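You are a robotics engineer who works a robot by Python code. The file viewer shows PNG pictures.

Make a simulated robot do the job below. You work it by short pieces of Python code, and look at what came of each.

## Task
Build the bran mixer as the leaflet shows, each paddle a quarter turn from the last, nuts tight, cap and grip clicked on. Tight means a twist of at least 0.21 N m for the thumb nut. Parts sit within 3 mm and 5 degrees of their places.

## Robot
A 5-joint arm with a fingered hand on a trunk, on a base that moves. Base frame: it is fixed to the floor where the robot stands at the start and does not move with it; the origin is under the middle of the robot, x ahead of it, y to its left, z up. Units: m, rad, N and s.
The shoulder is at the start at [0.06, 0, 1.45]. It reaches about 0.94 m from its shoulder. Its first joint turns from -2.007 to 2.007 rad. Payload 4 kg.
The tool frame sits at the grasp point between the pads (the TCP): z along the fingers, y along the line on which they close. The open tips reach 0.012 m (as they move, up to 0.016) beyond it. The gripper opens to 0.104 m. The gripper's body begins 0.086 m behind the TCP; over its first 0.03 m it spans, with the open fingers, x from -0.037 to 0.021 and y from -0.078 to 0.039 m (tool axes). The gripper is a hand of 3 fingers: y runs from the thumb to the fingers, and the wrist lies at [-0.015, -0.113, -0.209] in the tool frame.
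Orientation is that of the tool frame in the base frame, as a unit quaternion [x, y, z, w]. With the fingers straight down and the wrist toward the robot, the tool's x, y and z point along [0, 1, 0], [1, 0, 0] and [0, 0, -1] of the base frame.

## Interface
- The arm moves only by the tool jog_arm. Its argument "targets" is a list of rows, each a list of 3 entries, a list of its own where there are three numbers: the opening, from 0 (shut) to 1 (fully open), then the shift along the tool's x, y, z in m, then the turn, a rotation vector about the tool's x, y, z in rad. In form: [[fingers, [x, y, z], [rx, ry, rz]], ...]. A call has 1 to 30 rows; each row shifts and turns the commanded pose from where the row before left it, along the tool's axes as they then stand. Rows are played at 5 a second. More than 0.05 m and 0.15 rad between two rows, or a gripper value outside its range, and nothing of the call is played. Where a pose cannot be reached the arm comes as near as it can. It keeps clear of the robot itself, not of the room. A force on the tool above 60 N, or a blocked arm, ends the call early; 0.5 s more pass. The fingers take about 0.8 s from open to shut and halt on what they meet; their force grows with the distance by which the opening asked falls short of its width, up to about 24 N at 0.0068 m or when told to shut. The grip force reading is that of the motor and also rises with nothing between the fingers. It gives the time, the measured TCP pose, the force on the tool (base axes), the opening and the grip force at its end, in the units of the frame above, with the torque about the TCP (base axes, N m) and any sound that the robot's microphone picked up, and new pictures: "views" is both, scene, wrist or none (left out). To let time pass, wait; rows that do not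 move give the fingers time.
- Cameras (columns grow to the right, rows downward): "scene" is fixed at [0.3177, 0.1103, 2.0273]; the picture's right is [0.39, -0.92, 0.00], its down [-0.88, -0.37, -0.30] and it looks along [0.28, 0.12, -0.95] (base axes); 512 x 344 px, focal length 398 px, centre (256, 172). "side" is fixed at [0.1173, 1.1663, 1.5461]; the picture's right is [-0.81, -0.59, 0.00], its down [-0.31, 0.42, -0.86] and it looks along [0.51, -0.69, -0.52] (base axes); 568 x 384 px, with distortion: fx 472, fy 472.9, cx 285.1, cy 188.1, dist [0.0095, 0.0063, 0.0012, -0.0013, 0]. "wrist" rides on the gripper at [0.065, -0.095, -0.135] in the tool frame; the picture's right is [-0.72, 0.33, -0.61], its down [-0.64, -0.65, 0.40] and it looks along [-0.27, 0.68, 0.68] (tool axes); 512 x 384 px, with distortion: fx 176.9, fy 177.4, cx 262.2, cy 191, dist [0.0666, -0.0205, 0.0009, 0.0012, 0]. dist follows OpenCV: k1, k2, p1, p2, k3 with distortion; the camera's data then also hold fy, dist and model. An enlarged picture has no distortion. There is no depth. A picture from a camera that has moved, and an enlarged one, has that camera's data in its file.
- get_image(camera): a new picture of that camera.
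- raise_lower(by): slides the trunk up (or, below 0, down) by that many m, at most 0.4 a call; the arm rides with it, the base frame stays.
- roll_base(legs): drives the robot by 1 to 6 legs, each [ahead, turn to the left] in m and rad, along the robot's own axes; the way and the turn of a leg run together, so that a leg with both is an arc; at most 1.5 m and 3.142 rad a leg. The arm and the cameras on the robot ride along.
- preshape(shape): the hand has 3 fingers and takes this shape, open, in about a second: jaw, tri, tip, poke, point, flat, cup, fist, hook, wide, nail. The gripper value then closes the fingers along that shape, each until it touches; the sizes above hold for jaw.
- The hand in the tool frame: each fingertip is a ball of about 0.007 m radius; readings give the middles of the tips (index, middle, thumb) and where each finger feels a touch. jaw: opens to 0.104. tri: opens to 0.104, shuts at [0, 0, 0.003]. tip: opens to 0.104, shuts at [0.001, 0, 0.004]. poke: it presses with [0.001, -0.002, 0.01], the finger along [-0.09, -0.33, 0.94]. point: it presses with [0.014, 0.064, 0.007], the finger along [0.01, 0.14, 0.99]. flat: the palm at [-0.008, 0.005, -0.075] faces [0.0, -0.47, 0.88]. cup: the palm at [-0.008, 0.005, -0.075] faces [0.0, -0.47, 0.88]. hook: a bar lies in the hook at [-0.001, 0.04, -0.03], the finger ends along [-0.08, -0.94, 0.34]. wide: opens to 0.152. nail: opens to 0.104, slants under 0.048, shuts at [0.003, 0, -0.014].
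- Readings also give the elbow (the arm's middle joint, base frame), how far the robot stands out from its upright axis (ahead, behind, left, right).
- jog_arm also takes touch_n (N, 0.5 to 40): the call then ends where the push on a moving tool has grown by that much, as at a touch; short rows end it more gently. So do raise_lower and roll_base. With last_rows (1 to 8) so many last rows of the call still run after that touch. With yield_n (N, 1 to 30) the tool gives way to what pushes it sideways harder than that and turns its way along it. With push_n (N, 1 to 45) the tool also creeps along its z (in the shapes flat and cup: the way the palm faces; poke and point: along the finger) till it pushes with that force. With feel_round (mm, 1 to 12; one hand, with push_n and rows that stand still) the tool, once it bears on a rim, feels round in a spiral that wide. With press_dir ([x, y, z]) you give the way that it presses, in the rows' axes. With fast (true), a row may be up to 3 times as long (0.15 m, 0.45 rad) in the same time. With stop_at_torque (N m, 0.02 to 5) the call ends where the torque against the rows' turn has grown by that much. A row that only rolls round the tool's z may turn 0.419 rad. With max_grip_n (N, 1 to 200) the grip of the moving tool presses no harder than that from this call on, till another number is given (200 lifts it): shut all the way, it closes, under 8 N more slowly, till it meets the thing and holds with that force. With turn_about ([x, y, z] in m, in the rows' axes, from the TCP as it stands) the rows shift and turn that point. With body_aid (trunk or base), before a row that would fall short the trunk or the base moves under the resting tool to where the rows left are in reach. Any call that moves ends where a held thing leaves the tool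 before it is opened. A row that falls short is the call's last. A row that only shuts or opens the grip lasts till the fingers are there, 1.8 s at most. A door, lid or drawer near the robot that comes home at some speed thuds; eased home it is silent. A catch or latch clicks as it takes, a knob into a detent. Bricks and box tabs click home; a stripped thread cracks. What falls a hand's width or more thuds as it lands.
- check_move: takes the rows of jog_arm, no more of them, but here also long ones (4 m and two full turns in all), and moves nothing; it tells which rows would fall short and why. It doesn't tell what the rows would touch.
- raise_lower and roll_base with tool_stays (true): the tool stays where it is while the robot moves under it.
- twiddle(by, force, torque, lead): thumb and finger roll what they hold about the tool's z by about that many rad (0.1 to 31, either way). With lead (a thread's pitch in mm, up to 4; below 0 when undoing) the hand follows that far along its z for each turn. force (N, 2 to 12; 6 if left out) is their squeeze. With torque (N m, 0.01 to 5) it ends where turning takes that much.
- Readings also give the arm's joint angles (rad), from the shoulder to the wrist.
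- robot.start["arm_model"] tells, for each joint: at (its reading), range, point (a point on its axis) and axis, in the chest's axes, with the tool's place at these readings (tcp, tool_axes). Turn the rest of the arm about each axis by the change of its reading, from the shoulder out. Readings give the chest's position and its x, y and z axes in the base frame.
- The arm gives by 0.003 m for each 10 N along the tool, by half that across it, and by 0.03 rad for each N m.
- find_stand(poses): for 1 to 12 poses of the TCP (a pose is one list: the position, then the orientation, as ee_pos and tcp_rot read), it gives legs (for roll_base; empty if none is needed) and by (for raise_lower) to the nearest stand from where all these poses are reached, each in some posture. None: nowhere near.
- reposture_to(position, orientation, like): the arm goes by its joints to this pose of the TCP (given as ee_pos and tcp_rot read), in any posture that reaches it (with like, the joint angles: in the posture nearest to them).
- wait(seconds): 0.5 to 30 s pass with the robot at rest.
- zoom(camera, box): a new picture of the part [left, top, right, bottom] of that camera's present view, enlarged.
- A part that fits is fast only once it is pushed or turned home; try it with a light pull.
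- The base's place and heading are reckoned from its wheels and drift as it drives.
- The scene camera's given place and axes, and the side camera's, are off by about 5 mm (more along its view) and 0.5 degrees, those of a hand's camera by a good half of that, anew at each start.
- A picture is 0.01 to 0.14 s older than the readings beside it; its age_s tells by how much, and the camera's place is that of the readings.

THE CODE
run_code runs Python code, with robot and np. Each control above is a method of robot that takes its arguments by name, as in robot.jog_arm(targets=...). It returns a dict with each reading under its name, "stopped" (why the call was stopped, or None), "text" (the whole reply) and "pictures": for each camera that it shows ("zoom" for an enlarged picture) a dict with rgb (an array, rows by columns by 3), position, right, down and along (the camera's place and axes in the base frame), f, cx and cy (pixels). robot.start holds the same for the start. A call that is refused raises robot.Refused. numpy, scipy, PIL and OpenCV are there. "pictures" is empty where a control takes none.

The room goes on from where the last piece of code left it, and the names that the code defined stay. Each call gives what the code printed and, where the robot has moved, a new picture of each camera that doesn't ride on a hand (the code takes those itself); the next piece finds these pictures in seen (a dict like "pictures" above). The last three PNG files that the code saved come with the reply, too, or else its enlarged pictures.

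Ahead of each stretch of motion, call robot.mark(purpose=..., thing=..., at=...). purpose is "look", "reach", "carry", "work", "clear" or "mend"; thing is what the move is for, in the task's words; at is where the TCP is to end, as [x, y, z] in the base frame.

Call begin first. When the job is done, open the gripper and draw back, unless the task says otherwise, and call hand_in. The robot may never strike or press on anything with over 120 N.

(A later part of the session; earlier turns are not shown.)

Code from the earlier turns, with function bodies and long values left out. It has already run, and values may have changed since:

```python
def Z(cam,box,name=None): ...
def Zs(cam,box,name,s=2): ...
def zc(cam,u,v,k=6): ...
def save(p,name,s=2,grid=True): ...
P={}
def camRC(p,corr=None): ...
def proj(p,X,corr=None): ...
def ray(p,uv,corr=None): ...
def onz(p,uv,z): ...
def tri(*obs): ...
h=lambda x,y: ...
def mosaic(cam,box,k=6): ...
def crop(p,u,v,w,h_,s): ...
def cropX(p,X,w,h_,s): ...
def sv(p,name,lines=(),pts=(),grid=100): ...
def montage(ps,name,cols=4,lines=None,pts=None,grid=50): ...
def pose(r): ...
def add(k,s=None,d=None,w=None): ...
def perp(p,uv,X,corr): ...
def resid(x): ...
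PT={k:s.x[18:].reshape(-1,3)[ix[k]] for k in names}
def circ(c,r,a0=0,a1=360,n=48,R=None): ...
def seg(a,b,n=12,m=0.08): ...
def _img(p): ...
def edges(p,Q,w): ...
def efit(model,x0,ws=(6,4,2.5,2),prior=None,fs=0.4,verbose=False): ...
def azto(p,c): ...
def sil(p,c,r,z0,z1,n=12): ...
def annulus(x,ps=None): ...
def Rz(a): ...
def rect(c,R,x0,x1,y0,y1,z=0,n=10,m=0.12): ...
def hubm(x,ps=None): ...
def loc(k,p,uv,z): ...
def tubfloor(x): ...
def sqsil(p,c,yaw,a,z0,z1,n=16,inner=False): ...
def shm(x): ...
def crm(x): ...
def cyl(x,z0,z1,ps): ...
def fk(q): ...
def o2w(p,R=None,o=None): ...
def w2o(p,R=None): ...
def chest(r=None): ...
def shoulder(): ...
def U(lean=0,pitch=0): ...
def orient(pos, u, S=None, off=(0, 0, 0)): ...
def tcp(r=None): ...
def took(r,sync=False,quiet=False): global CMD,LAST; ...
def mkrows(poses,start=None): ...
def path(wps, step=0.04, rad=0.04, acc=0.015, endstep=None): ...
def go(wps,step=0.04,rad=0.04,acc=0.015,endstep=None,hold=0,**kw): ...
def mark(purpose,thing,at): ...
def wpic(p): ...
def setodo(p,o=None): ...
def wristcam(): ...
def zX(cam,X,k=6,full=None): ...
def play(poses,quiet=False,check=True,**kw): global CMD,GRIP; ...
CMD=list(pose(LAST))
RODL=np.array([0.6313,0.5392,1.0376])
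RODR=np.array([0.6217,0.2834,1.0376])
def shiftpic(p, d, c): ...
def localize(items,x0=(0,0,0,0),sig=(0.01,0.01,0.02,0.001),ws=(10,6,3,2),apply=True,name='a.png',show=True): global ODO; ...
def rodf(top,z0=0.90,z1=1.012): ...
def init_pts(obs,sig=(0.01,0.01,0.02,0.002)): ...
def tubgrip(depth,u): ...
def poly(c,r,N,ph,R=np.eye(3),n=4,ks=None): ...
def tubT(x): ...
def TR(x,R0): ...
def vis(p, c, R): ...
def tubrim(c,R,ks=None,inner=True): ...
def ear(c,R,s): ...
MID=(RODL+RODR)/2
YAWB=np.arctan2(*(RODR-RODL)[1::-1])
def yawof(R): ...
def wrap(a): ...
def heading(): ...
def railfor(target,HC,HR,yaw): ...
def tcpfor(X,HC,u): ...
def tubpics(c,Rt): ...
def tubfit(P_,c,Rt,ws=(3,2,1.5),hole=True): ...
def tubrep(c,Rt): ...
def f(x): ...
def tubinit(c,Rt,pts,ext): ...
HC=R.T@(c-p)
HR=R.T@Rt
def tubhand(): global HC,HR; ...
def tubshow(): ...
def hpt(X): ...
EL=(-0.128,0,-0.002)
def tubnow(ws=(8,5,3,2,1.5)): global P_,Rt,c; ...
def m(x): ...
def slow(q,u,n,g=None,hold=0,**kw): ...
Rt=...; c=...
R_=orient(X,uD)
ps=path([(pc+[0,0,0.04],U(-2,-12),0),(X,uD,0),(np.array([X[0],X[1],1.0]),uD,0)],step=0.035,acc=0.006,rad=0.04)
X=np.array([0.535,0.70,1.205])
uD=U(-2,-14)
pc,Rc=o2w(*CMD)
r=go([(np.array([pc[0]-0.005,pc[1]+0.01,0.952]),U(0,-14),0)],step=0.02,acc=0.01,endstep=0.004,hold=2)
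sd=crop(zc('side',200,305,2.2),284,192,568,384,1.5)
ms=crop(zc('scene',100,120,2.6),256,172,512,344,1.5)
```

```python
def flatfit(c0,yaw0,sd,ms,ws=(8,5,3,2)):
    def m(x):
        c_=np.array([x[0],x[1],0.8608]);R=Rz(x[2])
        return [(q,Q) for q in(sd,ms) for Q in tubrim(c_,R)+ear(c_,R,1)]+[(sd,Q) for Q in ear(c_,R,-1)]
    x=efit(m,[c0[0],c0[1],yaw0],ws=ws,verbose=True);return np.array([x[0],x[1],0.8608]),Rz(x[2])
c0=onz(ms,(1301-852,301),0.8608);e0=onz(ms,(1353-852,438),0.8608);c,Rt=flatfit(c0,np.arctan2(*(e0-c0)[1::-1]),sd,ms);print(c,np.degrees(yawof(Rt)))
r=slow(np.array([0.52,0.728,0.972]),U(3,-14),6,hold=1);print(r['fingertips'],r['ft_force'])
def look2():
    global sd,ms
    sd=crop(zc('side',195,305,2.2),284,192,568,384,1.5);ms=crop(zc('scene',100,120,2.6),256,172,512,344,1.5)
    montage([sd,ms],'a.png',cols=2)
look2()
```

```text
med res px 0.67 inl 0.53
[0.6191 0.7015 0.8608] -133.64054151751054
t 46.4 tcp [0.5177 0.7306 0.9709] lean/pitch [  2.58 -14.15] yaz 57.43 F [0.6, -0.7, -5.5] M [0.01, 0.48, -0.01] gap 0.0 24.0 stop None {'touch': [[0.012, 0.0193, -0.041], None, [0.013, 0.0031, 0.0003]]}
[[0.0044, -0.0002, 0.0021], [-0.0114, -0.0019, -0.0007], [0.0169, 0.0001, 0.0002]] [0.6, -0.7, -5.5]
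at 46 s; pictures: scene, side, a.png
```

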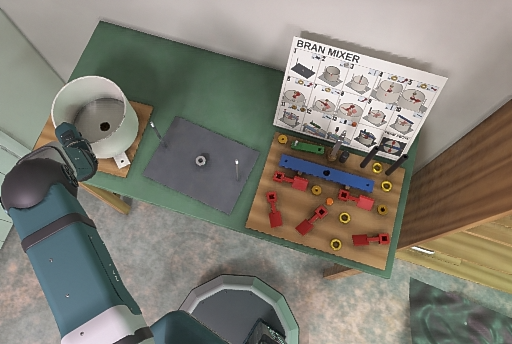

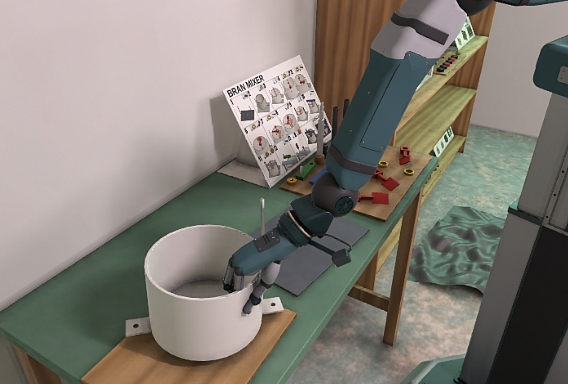

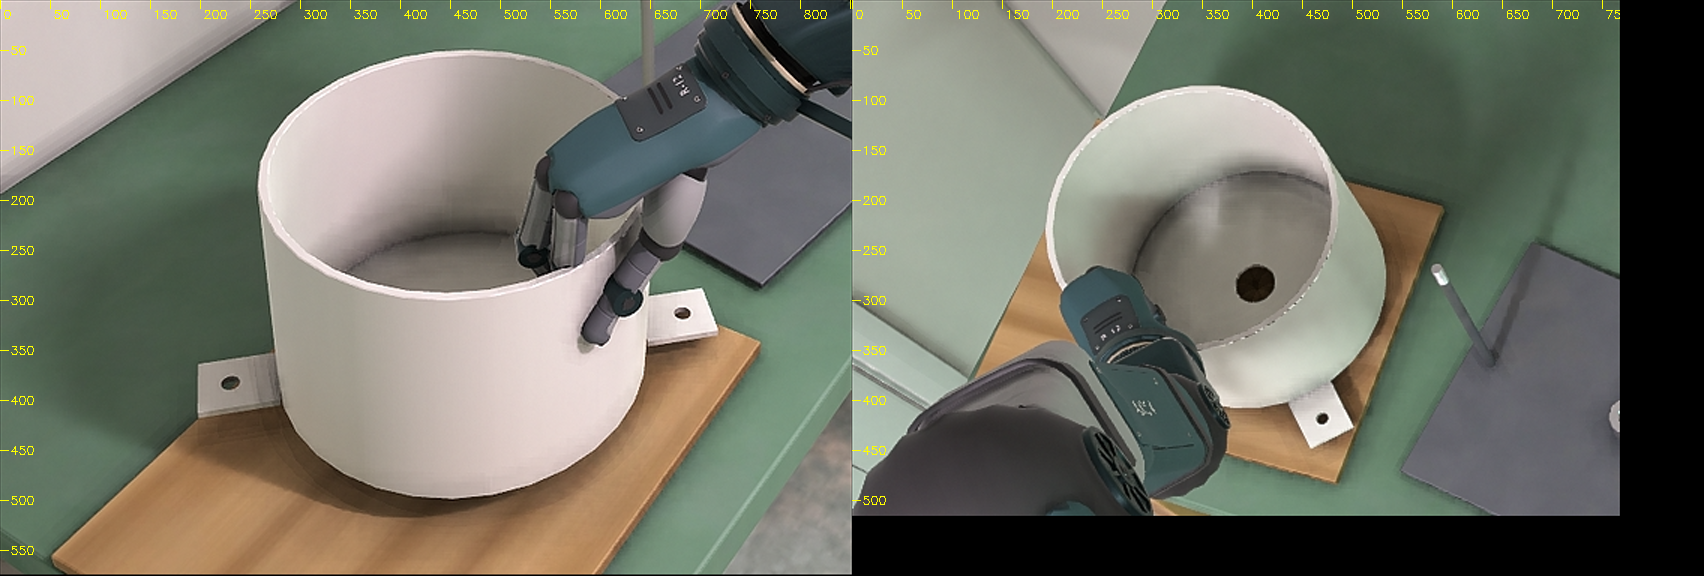

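```python
for i in range(2):
    r=robot.wait(seconds=0.5);took(r,quiet=True);print(r['t'],r['fingertips'],r['mean force'],r['moment'],r.get('touch'))
look2()
```

```text
46.9 [[0.0044, -0.0002, 0.0021], [-0.0114, -0.0019, -0.0007], [0.0169, 0.0001, 0.0002]] [-0.36, 0.19, -5.37] [0.0, 0.51, 0.0] [[0.0118, 0.0187, -0.0416], None, [0.0131, 0.0026, 0.0002]]
47.4 [[0.0044, -0.0002, 0.0021], [-0.0114, -0.0019, -0.0007], [0.0169, 0.0001, 0.0002]] [0.4, 0.27, -5.28] [0.01, 0.49, 0.01] [[0.012, 0.0189, -0.0405], None, [0.0129, 0.0032, 0.0]]
at 47 s; pictures: scene, side, a.png
```

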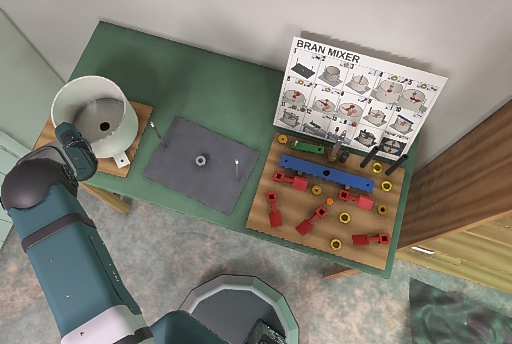

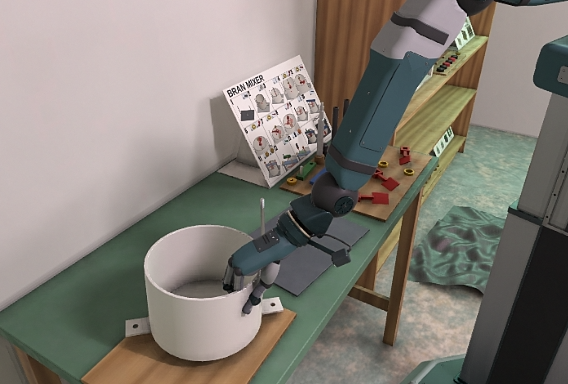

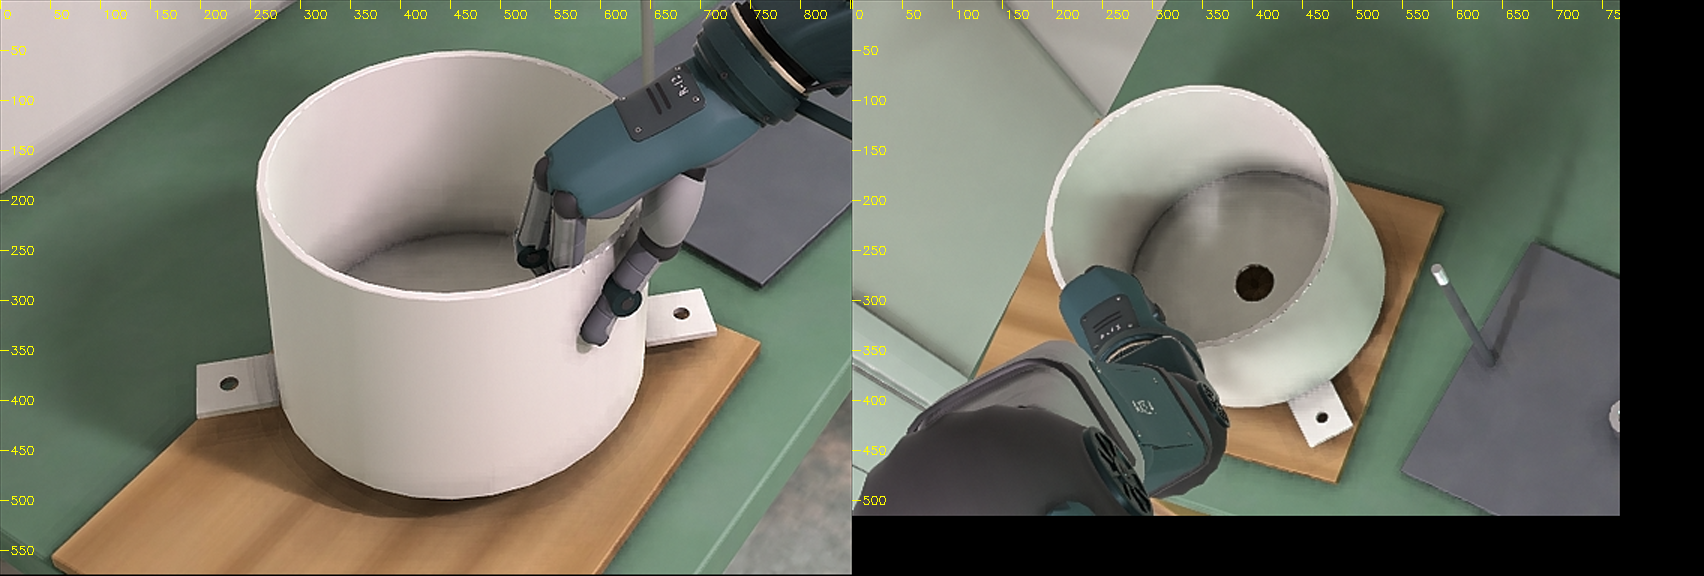

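```python
mark('mend','tub',[0.57,0.67,0.952])
r=go([(np.array([0.495,0.80,0.974]),U(2,-14),0),(np.array([0.495,0.80,0.952]),U(0,-14),0)],step=0.02,acc=0.006,endstep=0.005,rad=0.015,hold=1);print(r['fingertips'])
look2()
```

```text
t 49.3 tcp [0.4936 0.8022 0.9525] lean/pitch [ -0.04 -13.68] yaz 59.52 F [0.2, 1.7, -1.8] M [-0.31, 0.41, 0.03] gap 0.0 24.1 stop None {'touch': [[0.007, -0.0026, 0.0011], None, [0.013, 0.0033, 0.0003]]}
[[0.0044, -0.0002, 0.0021], [-0.0114, -0.0019, -0.0007], [0.0169, 0.0001, 0.0002]]
at 49 s; pictures: scene, side, a.png
```

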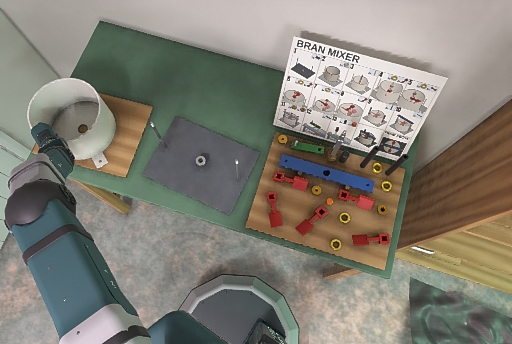

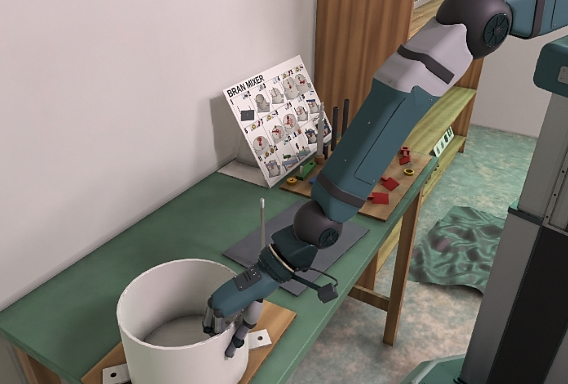

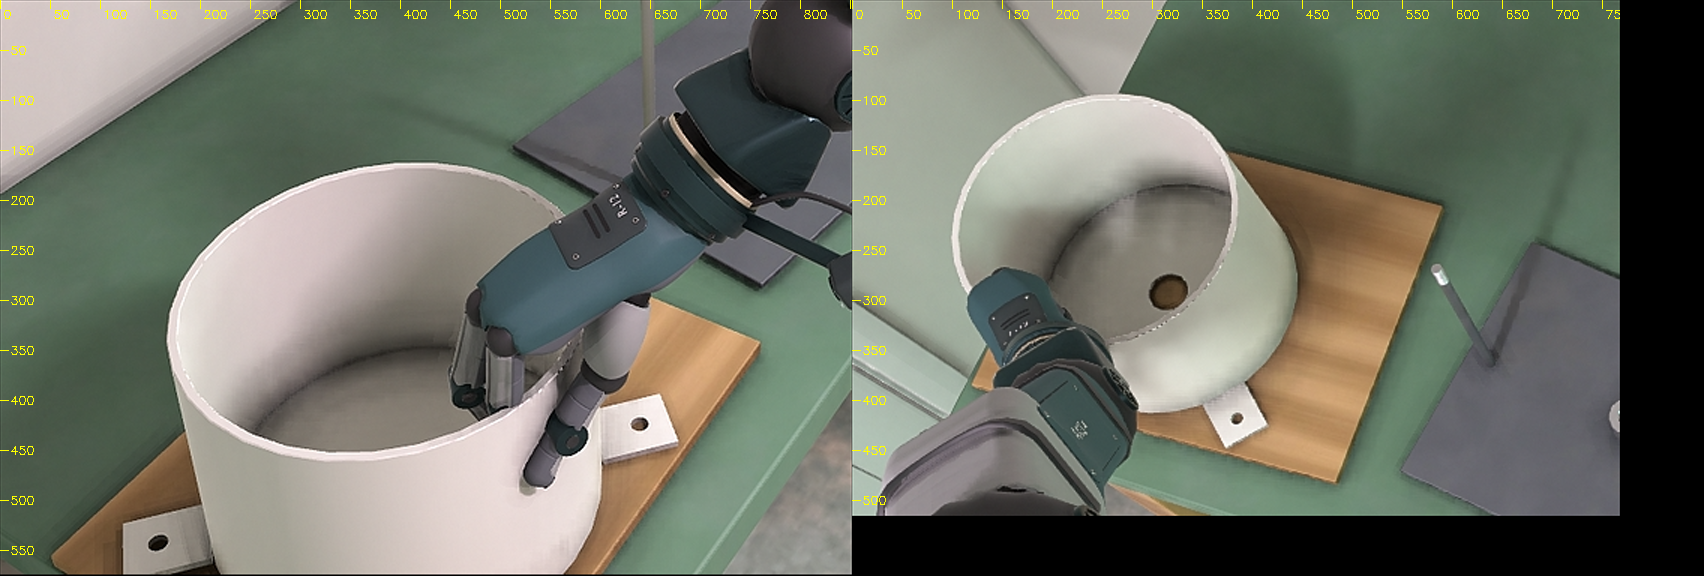

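```python
c0=onz(ms,(1169-852,292),0.8608);e0=onz(ms,(1237-852,418),0.8608);c,Rt=flatfit(c0,np.arctan2(*(e0-c0)[1::-1]),sd,ms);print(c,np.degrees(yawof(Rt)))
pc,Rc=o2w(*CMD);dv=(c-pc)[:2];th0=np.arctan2(dv[1],dv[0]);F=pc[:2]+0.19*dv/np.linalg.norm(dv);print(np.degrees(th0),F)
ps=[]
for t in np.linspace(0,1,11)[1:]:
    s=3*t*t-2*t**3;th=th0+np.radians(38)*s;x=np.r_[F-0.19*np.array([np.cos(th),np.sin(th)]),0.951];ps.append((0,x,orient(x,U(0,-14))))
ps=[(0,pc,Rc)]*2+ps
r=play(ps,max_grip_n=7);print(r['fingertips']);look2()
```

```text
med res px 0.61 inl 0.56
[0.5846 0.8051 0.8608] -125.73037133655373
3.2750820828172444 [0.6847 0.8109]
t 52.0 tcp [0.5405 0.6864 0.9524] lean/pitch [ -0.03 -14.75] yaz 50.64 F [-1.2, 0.9, 0.9] M [-0.04, 0.06, 0.04] gap 0.0 6.7 stop None {'touch': [[0.0077, 0.0008, 0.0037], None, [0.0098, -0.0005, 0.004]]}
[[0.0076, 0.0059, 0.0053], [-0.0115, 0.0024, 0.0027], [0.0126, -0.0055, 0.0032]]
at 52 s; pictures: scene, side, a.png
```

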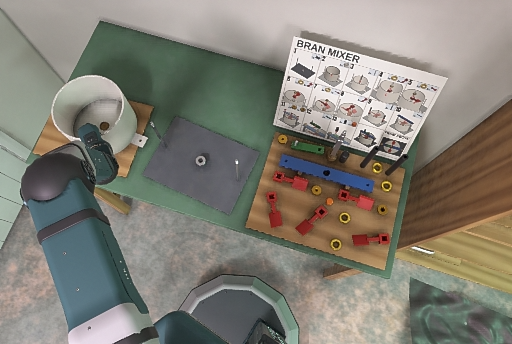

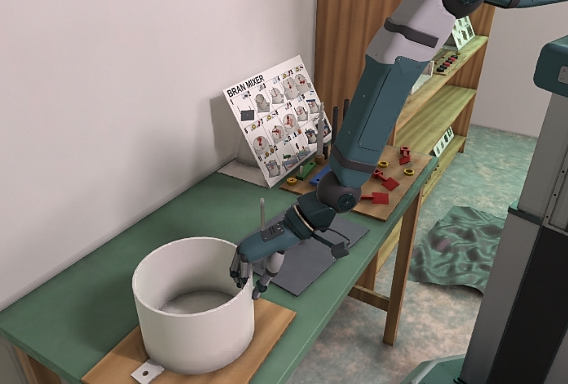

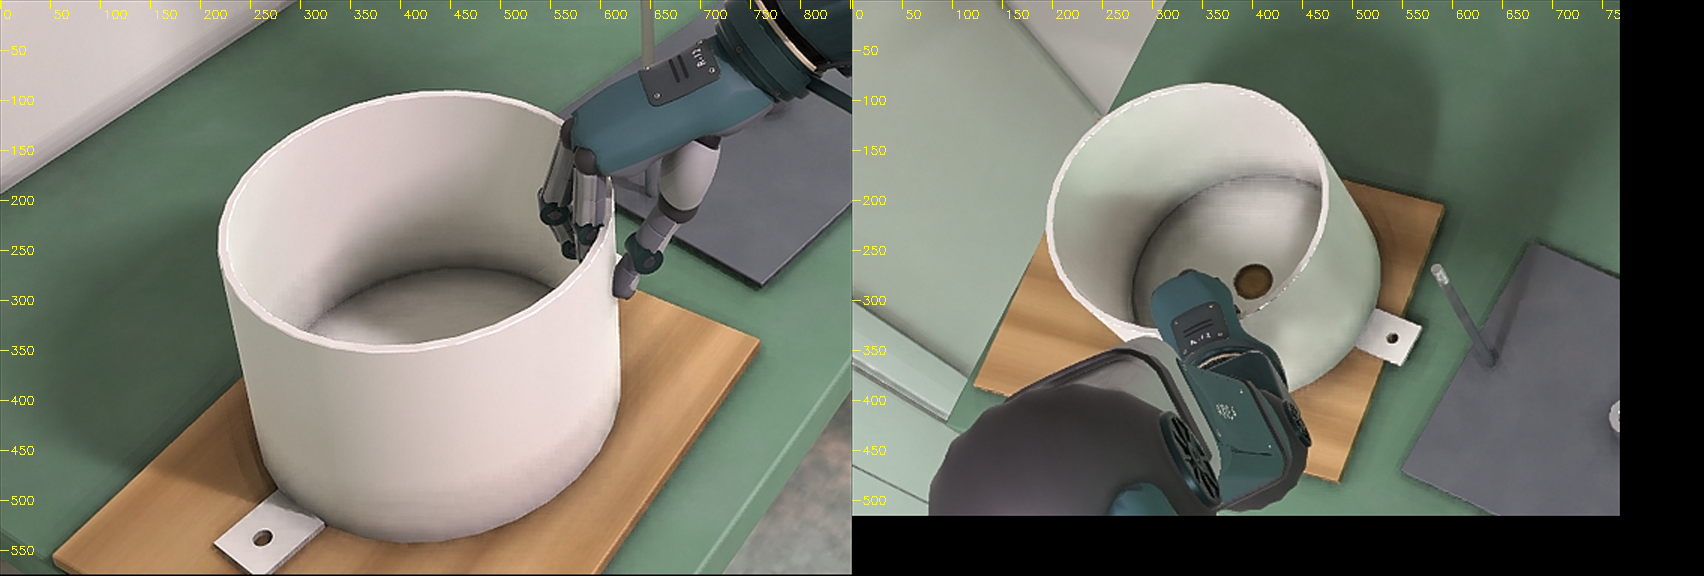

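```python
c0=onz(ms,(1254-852,282),0.8608);e0=onz(ms,(1392-852,338),0.8608);c,Rt=flatfit(c0,np.arctan2(*(e0-c0)[1::-1]),sd,ms);print(c,np.degrees(yawof(Rt)))
pc,Rc=o2w(*CMD);dv=(c-pc)[:2];th0=np.arctan2(dv[1],dv[0]);F=pc[:2]+0.19*dv/np.linalg.norm(dv);print(np.degrees(th0),F)
dth=np.radians(-73)-yawof(Rt)
ps=[]
for t in np.linspace(0,1,7)[1:]:
    s=3*t*t-2*t**3;th=th0+dth*s;x=np.r_[F-(0.19-0.005*s)*np.array([np.cos(th),np.sin(th)]),0.951];ps.append((0,x,orient(x,U(0,-14))))
ps+=[(0.3,*ps[-1][1:])]*2
r=play(ps);print(r['fingertips']);look2()
```

```text
med res px 0.38 inl 0.72
[0.6187 0.7481 0.8608] -90.17697715517437
39.18072902104268 [0.6892 0.8056]
t 55.2 tcp [0.5875 0.6524 0.9527] lean/pitch [ -0.18 -14.08] yaz 45.43 F [-0.2, 0.0, -0.5] M [0.04, -0.02, -0.01] gap 0.0294 0.0 stop None {}
[[0.0058, 0.0229, 0.004], [-0.0115, 0.0228, 0.0044], [0.0009, -0.0239, 0.0044]]
at 55 s; pictures: scene, side, a.png
```

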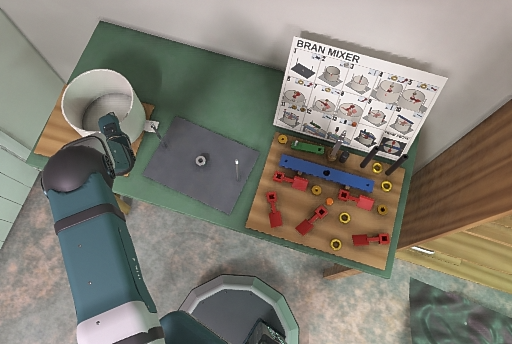

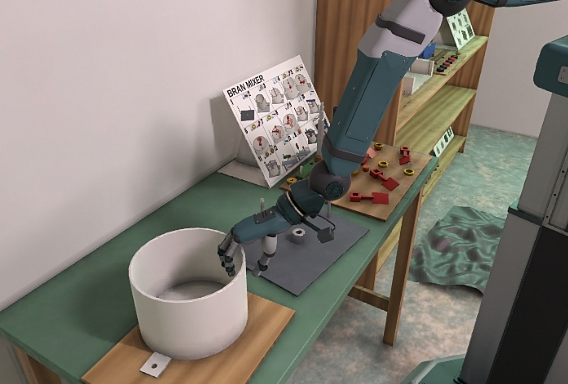

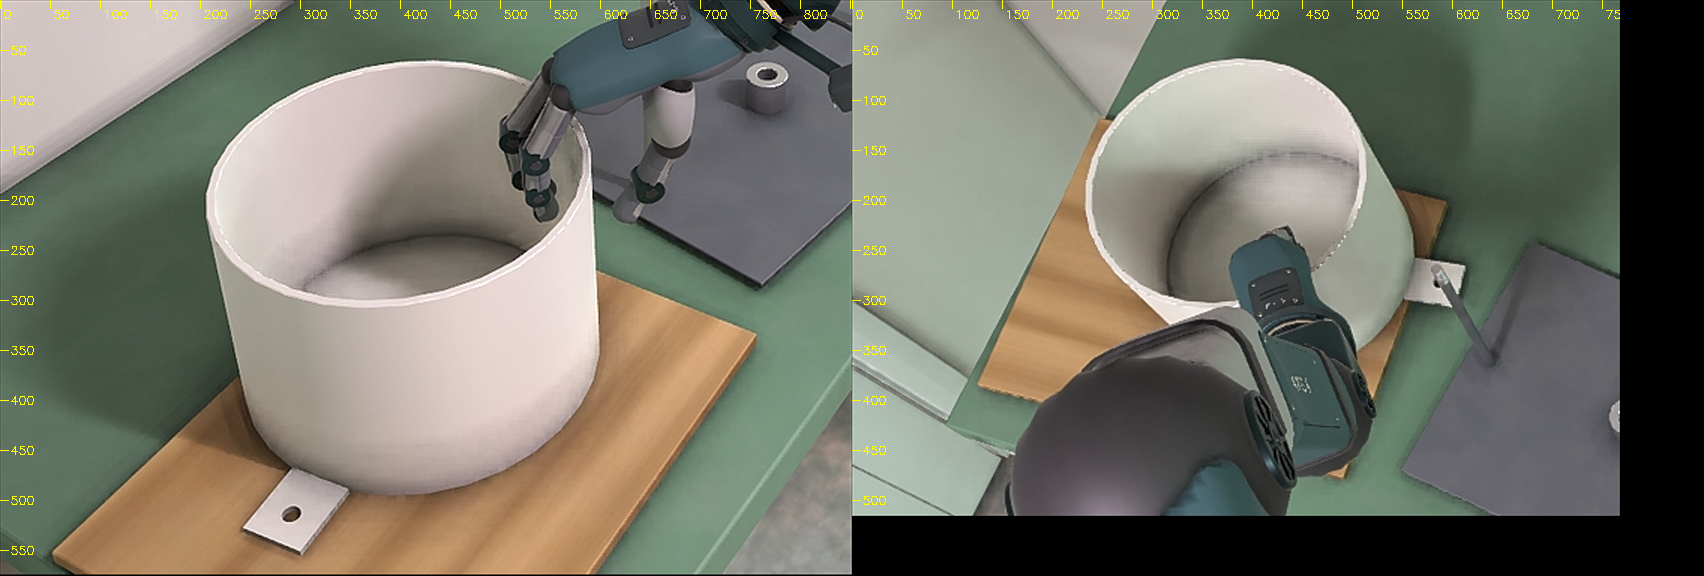

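```python
e0=onz(sd,(291,514),0.8608);c0=onz(ms,(1226-852,182),0.9955);c0[2]=0.8608
c,Rt=flatfit(c0,np.arctan2(*(c0-e0)[1::-1]),sd,ms);print(c,np.degrees(yawof(Rt)))
def tubgrip2(c,z,u,skew):
    g=np.array([c[0]-0.07,c[1]-0.07,z])
    for _ in range(6):
        R_=orient(g,u);a=np.arctan2(R_[1,1],R_[0,1])+np.radians(skew);g=c-0.0997*np.array([np.cos(a),np.sin(a),0]);g[2]=z
    return g
uG=U(0,-13);g=tubgrip2(c,0.936,uG,5);print(g)
mark('reach','tub',g-[0,0,0.008])
r=go([(g,uG,0.3)],step=0.008,acc=0.005)
r=go([(g-[0,0,0.02],uG,0.3)],step=0.002,acc=0.002,touch_n=2.5,max_grip_n=16);print(r['text'])
p,R=tcp();hz=zX('side',p+[0,0,0.04],5);sv(crop(hz,284,192,568,384,2),'b.png')
```

```text
med res px 0.36 inl 0.68
[0.6479 0.7328 0.8608] -76.86645510348836
[0.585  0.6554 0.936 ]
t 56.1 tcp [0.5865 0.655  0.9356] lean/pitch [ -0.01 -12.88] yaz 45.9 F [0.1, 1.0, 0.4] M [0.01, 0.0, 0.0] gap 0.0294 0.0 stop None {}
t 58.8 tcp [0.5853 0.6565 0.9196] lean/pitch [ -0.04 -12.99] yaz 46.01 F [0.1, 0.3, 0.9] M [-0.01, 0.04, -0.02] gap 0.0294 0.1 stop stopped in row 11: the force on the tool changed by as much as was asked; the commanded pose now lies on the row's line, as far along as the tool got {}
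t: 58.8
ee_pos: [0.5821, 0.66, 0.9213]
tcp_rot: [0.372, 0.921, 0.105, 0.042]
ft_force: [0.1, 0.3, 0.9]
moment: [-0.01, 0.04, -0.02]
finger_gap: 0.0294
finger_force: 0.1
shape: jaw
fingertips: [[0.0058, 0.0229, 0.004], [-0.0115, 0.0228, 0.0044], [0.0009, -0.0239, 0.0044]]
joint angles: [0.581, 1.553, 0.0, 1.227, 0.0, -0.51, 0.002]
elbow: [0.3735, 0.4192, 1.418]
joints allow a turn about the tool's z of: [0.0, 0.0]
trunk travel left (down, up): [-0.963, 0.027]
robot x, y, heading: [0.1286, 0.1164, 1.383]
stands out: [0.661, 0.286, 0.326, 0.394]
chest position: [0.1246, 0.1172, 1.4501]
chest axes: [[0.1864, 0.9825, 0.0001], [-0.9825, 0.1864, -0.0001], [-0.0001, -0.0001, 1.0]]
stopped in row 11: the force on the tool changed by as much as was asked; the commanded pose now lies on the row's line, as far along as the tool got
at 59 s; pictures: scene, side, b.png
```

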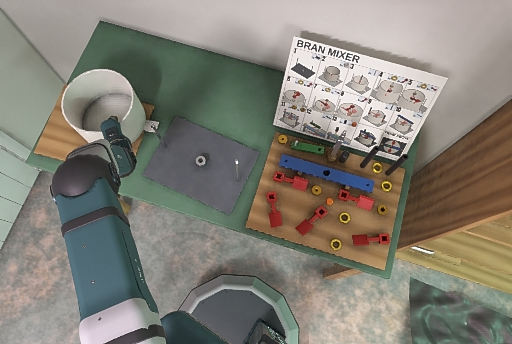

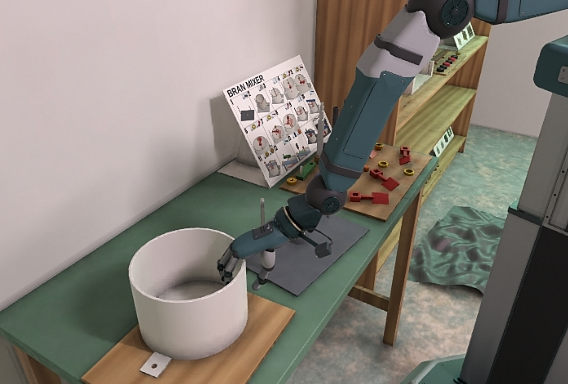

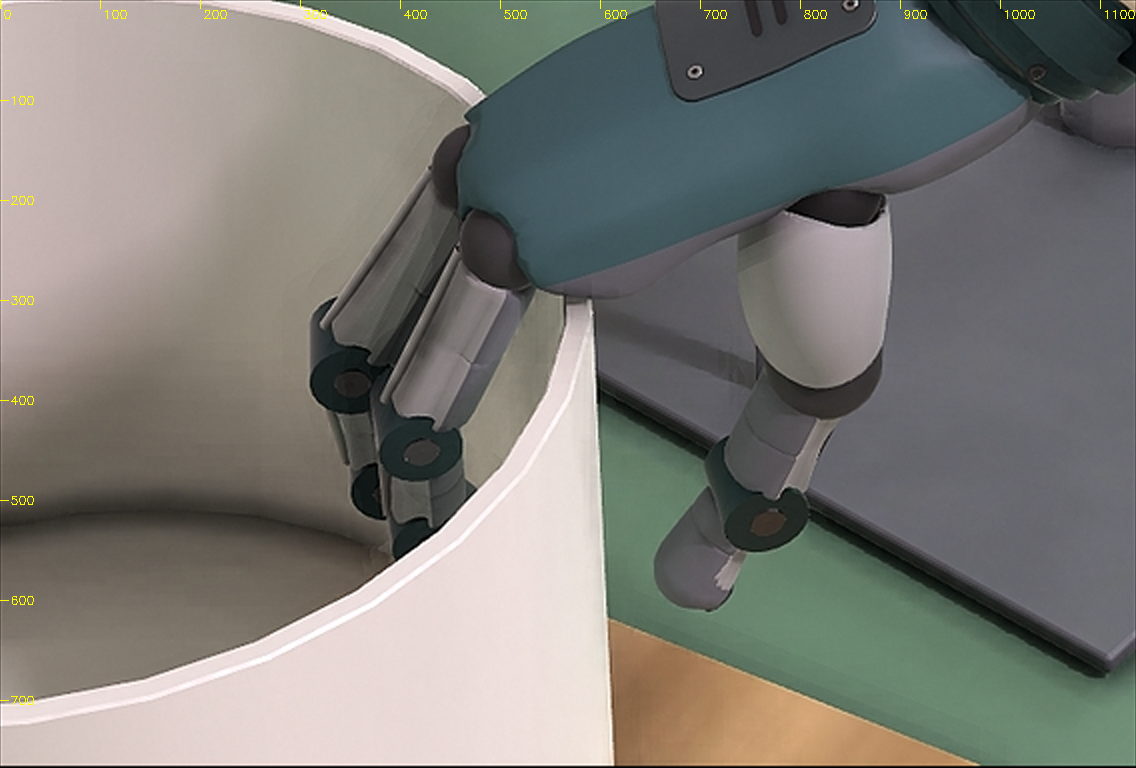

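```python
pc,Rc=o2w(*CMD);GRIP=0.3
r=play([(0,pc,Rc)]*2,max_grip_n=16);print(r['fingertips'])
mark('carry','tub',[0.54,0.365,0.92])
r=slow(pc+[0,0,0.03],uG,7,hold=1);print(r['fingertips'])
ims=[zc('scene',130,115,4)]
for i in range(3):
    r=robot.wait(seconds=0.7);took(r,quiet=True);ims.append(zc('scene',130,115,4));print(r['t'],r['fingertips'],r['mean force'],r['moment'],r.get('touch'))
montage(ims,'b.png',cols=2);look2()
```

```text
t 60.5 tcp [0.5842 0.6561 0.9208] lean/pitch [  0.03 -12.77] yaz 45.91 F [-0.5, -1.2, -0.6] M [-0.07, 0.04, 0.02] gap 0.0 16.2 stop None {'touch': [[0.0057, 0.001, 0.0029], [-0.0112, 0.0009, 0.0026], [-0.0002, -0.0022, 0.004]]}
[[0.0059, 0.0053, 0.0022], [-0.0111, 0.0055, 0.0043], [-0.0001, -0.0069, 0.0025]]
t 62.5 tcp [0.5846 0.6554 0.9511] lean/pitch [ -0.09 -12.73] yaz 45.79 F [0.3, -0.7, -5.2] M [-0.44, 0.31, -0.01] gap 0.0 16.0 stop None {'touch': [[0.009, 0.0215, -0.0712], [-0.0124, 0.0012, 0.0036], [-0.0011, -0.0041, 0.0056]]}
[[0.005, 0.0039, 0.0031], [-0.0119, 0.0048, 0.005], [-0.0008, -0.0071, 0.0022]]
63.2 [[0.005, 0.0039, 0.0031], [-0.0119, 0.0048, 0.005], [-0.0008, -0.0071, 0.0022]] [-0.03, 0.37, -5.12] [-0.37, 0.32, 0.0] [[0.0043, 0.0008, 0.0023], [-0.0121, 0.0005, 0.0033], [-0.0006, -0.0039, 0.0058]]
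63.9 [[0.005, 0.0039, 0.0031], [-0.0096, 0.004, 0.0047], [0.0006, -0.0083, 0.0027]] [-0.08, -0.22, -5.12] [-0.42, 0.31, 0.0] [[0.0086, 0.0211, -0.0713], [-0.0102, 0.0005, 0.0024], [-0.0001, -0.0037, 0.0042]]
64.6 [[0.0064, 0.0039, 0.0028], [-0.0096, 0.004, 0.0047], [0.0006, -0.0083, 0.0027]] [-0.04, 0.02, -5.73] [-0.44, 0.32, -0.01] [[0.0096, 0.021, -0.071], [-0.0095, 0.0011, 0.0032], [-0.0001, -0.0042, 0.0054]]
at 65 s; pictures: scene, side, b.png, a.png
```

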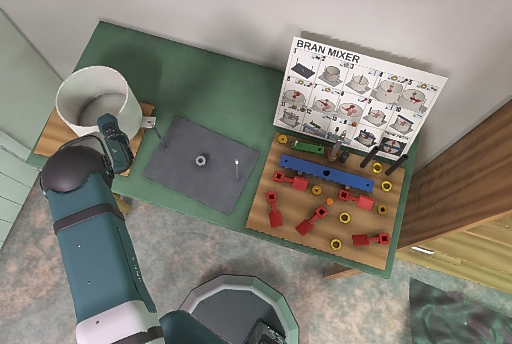

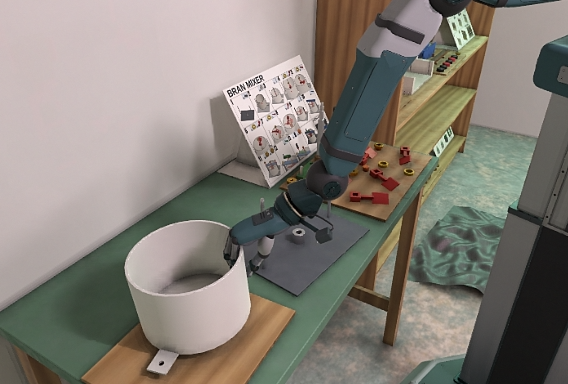

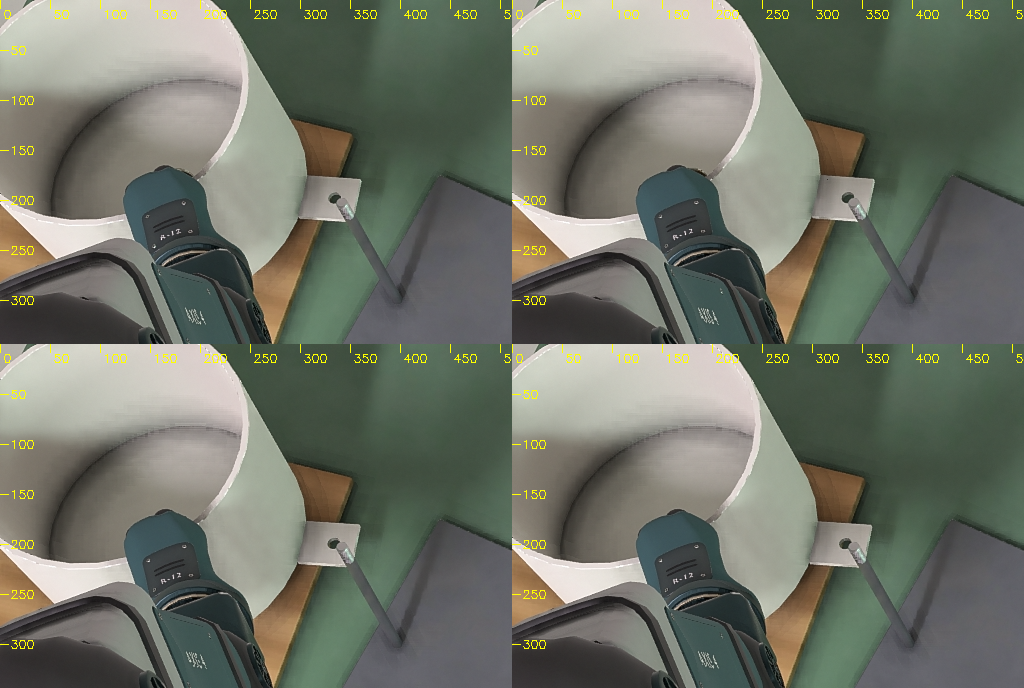

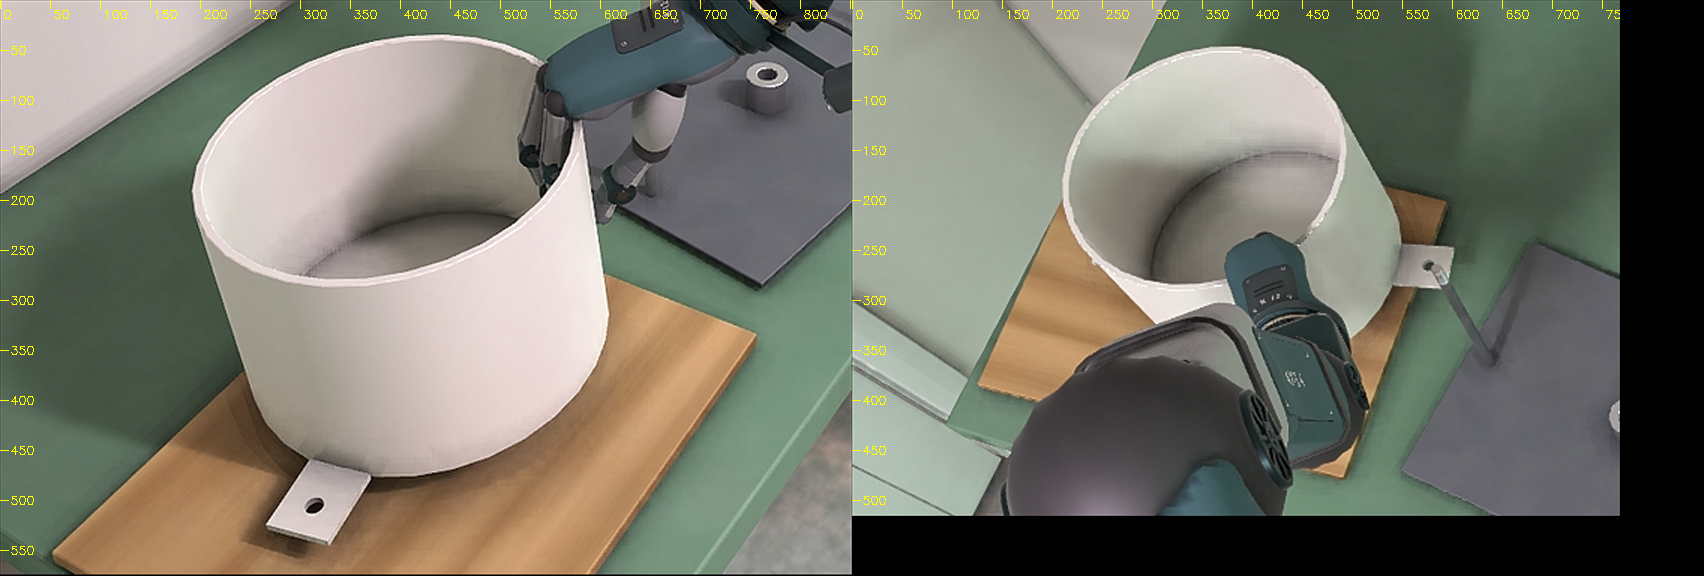

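```python
c,Rt=tubinit(c+[0,0,0.02],Rt,[(ms,(0.128,0,0),(1429-852,266)),(sd,(-0.128,0,0),(314.5,505.5))],[(sd,dict(l=192,t=35,b=287)),(ms,dict(l=1063-852,r=1346-852,t=46))])
P_=tubpics(c,Rt);c,Rt=tubfit(P_,c,Rt,hole=False,ws=(3,2,1.5));tubrep(c,Rt);tubhand();tubshow()
for uu in [(0,-13),(0,-15),(-1,-15),(-2,-15),(1,-15)]:
    u=U(*uu);q=tcpfor(np.array([MID[0],MID[1],1.05]),HC,u);Rq=orient(q,u);RR=Rq@HR
    print(uu,q,'yaw err',np.degrees(wrap(yawof(RR)-YAWB)).round(2),'up',RR[:,2],'R-L height',(RR[2,0]*256).round(1))
```

```text
[ 0.  -0.1 -0.2  0.5 -0.1 -0.4 -0.3  0.3 -0.2  0.5]
med res px 0.26 inl 0.8
c [0.6396 0.7328 0.8832] yaw err 19.85 up [0.0483 0.054  0.9974] earR-rod [  56.6709  327.4225 -151.7029] earL-rod [ -30.7153  315.3363 -161.1313]
[0.0143 0.0756 0.0851] [ -0.2702 -16.8796] yaw in hand -118.08627497102214 TCP in tub [ 0.0587 -0.0787  0.0594]
tilt (left,fwd) [0.2586 4.1491]
(0, -13) [0.5465 0.362  1.1159] yaw err -3.08 up [0.0606 0.0305 0.9977] R-L height 9.2
(0, -15) [0.5445 0.3611 1.1126] yaw err -3.12 up [0.0285 0.0169 0.9995] R-L height 5.0
(-1, -15) [0.5442 0.3613 1.1124] yaw err -3.93 up [0.035  0.0009 0.9994] R-L height 1.2
(-2, -15) [0.5438 0.3615 1.1121] yaw err -4.75 up [ 0.041  -0.0154  0.999 ] R-L height -2.6
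(1, -15) [0.5448 0.3609 1.1129] yaw err -2.32 up [0.0214 0.0327 0.9992] R-L height 8.8
at 65 s; pictures: a.png
```

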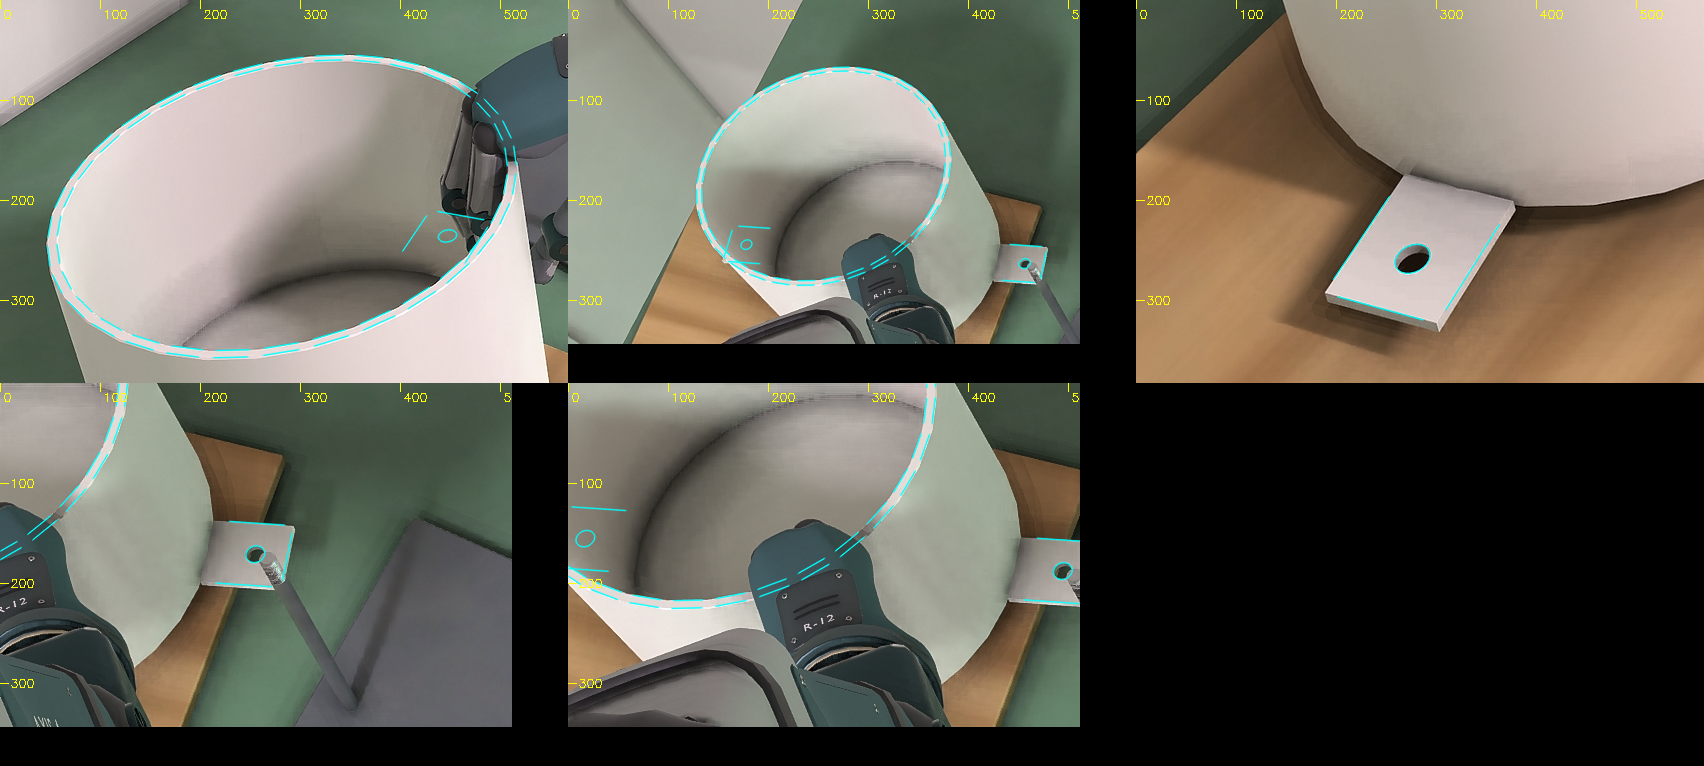

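```python
uT=U(0,-13.5)
q=tcpfor(RODL+[0,0,0.012],hpt(EL),uT);print(q)
pc,Rc=o2w(*CMD)
r=go([(np.array([pc[0]-0.01,pc[1]+0.005,1.14]),uT,0),(np.array([q[0],q[1],1.135]),uT,0),(q,uT,0)],step=0.03,acc=0.005,endstep=0.003,rad=0.03,hold=3);print(r['fingertips'])
tubnow()
```

```text
[0.5402 0.3619 1.1208]
t 70.0 tcp [0.5384 0.3605 1.1203] lean/pitch [ -0.31 -13.32] yaz 22.71 F [-0.7, -0.3, -5.2] M [-0.25, 0.5, -0.06] gap 0.0 16.4 stop None {'touch': [[0.0103, 0.021, -0.0707], [-0.0125, -0.0001, 0.0021], [0.0, -0.0039, 0.0044]]}
[[0.0048, 0.0047, 0.0032], [-0.0128, 0.0037, 0.0034], [0.0, -0.0075, 0.0032]]
med res px 0.3 inl 0.68
c [0.6241 0.4028 1.0574] yaw err -3.4 up [0.0506 0.0321 0.9982] earR-rod [-10.0197  -7.9898  22.5686] earL-rod [ 5.1124 -9.1623 13.1265]
[0.0055 0.0784 0.0832] [ -0.9121 -16.7015] yaw in hand -118.25952089100049 TCP in tub [ 0.0527 -0.084   0.057 ]
tilt (left,fwd) [0.8736 3.385 ]
at 70 s; pictures: scene, side, a.png
```

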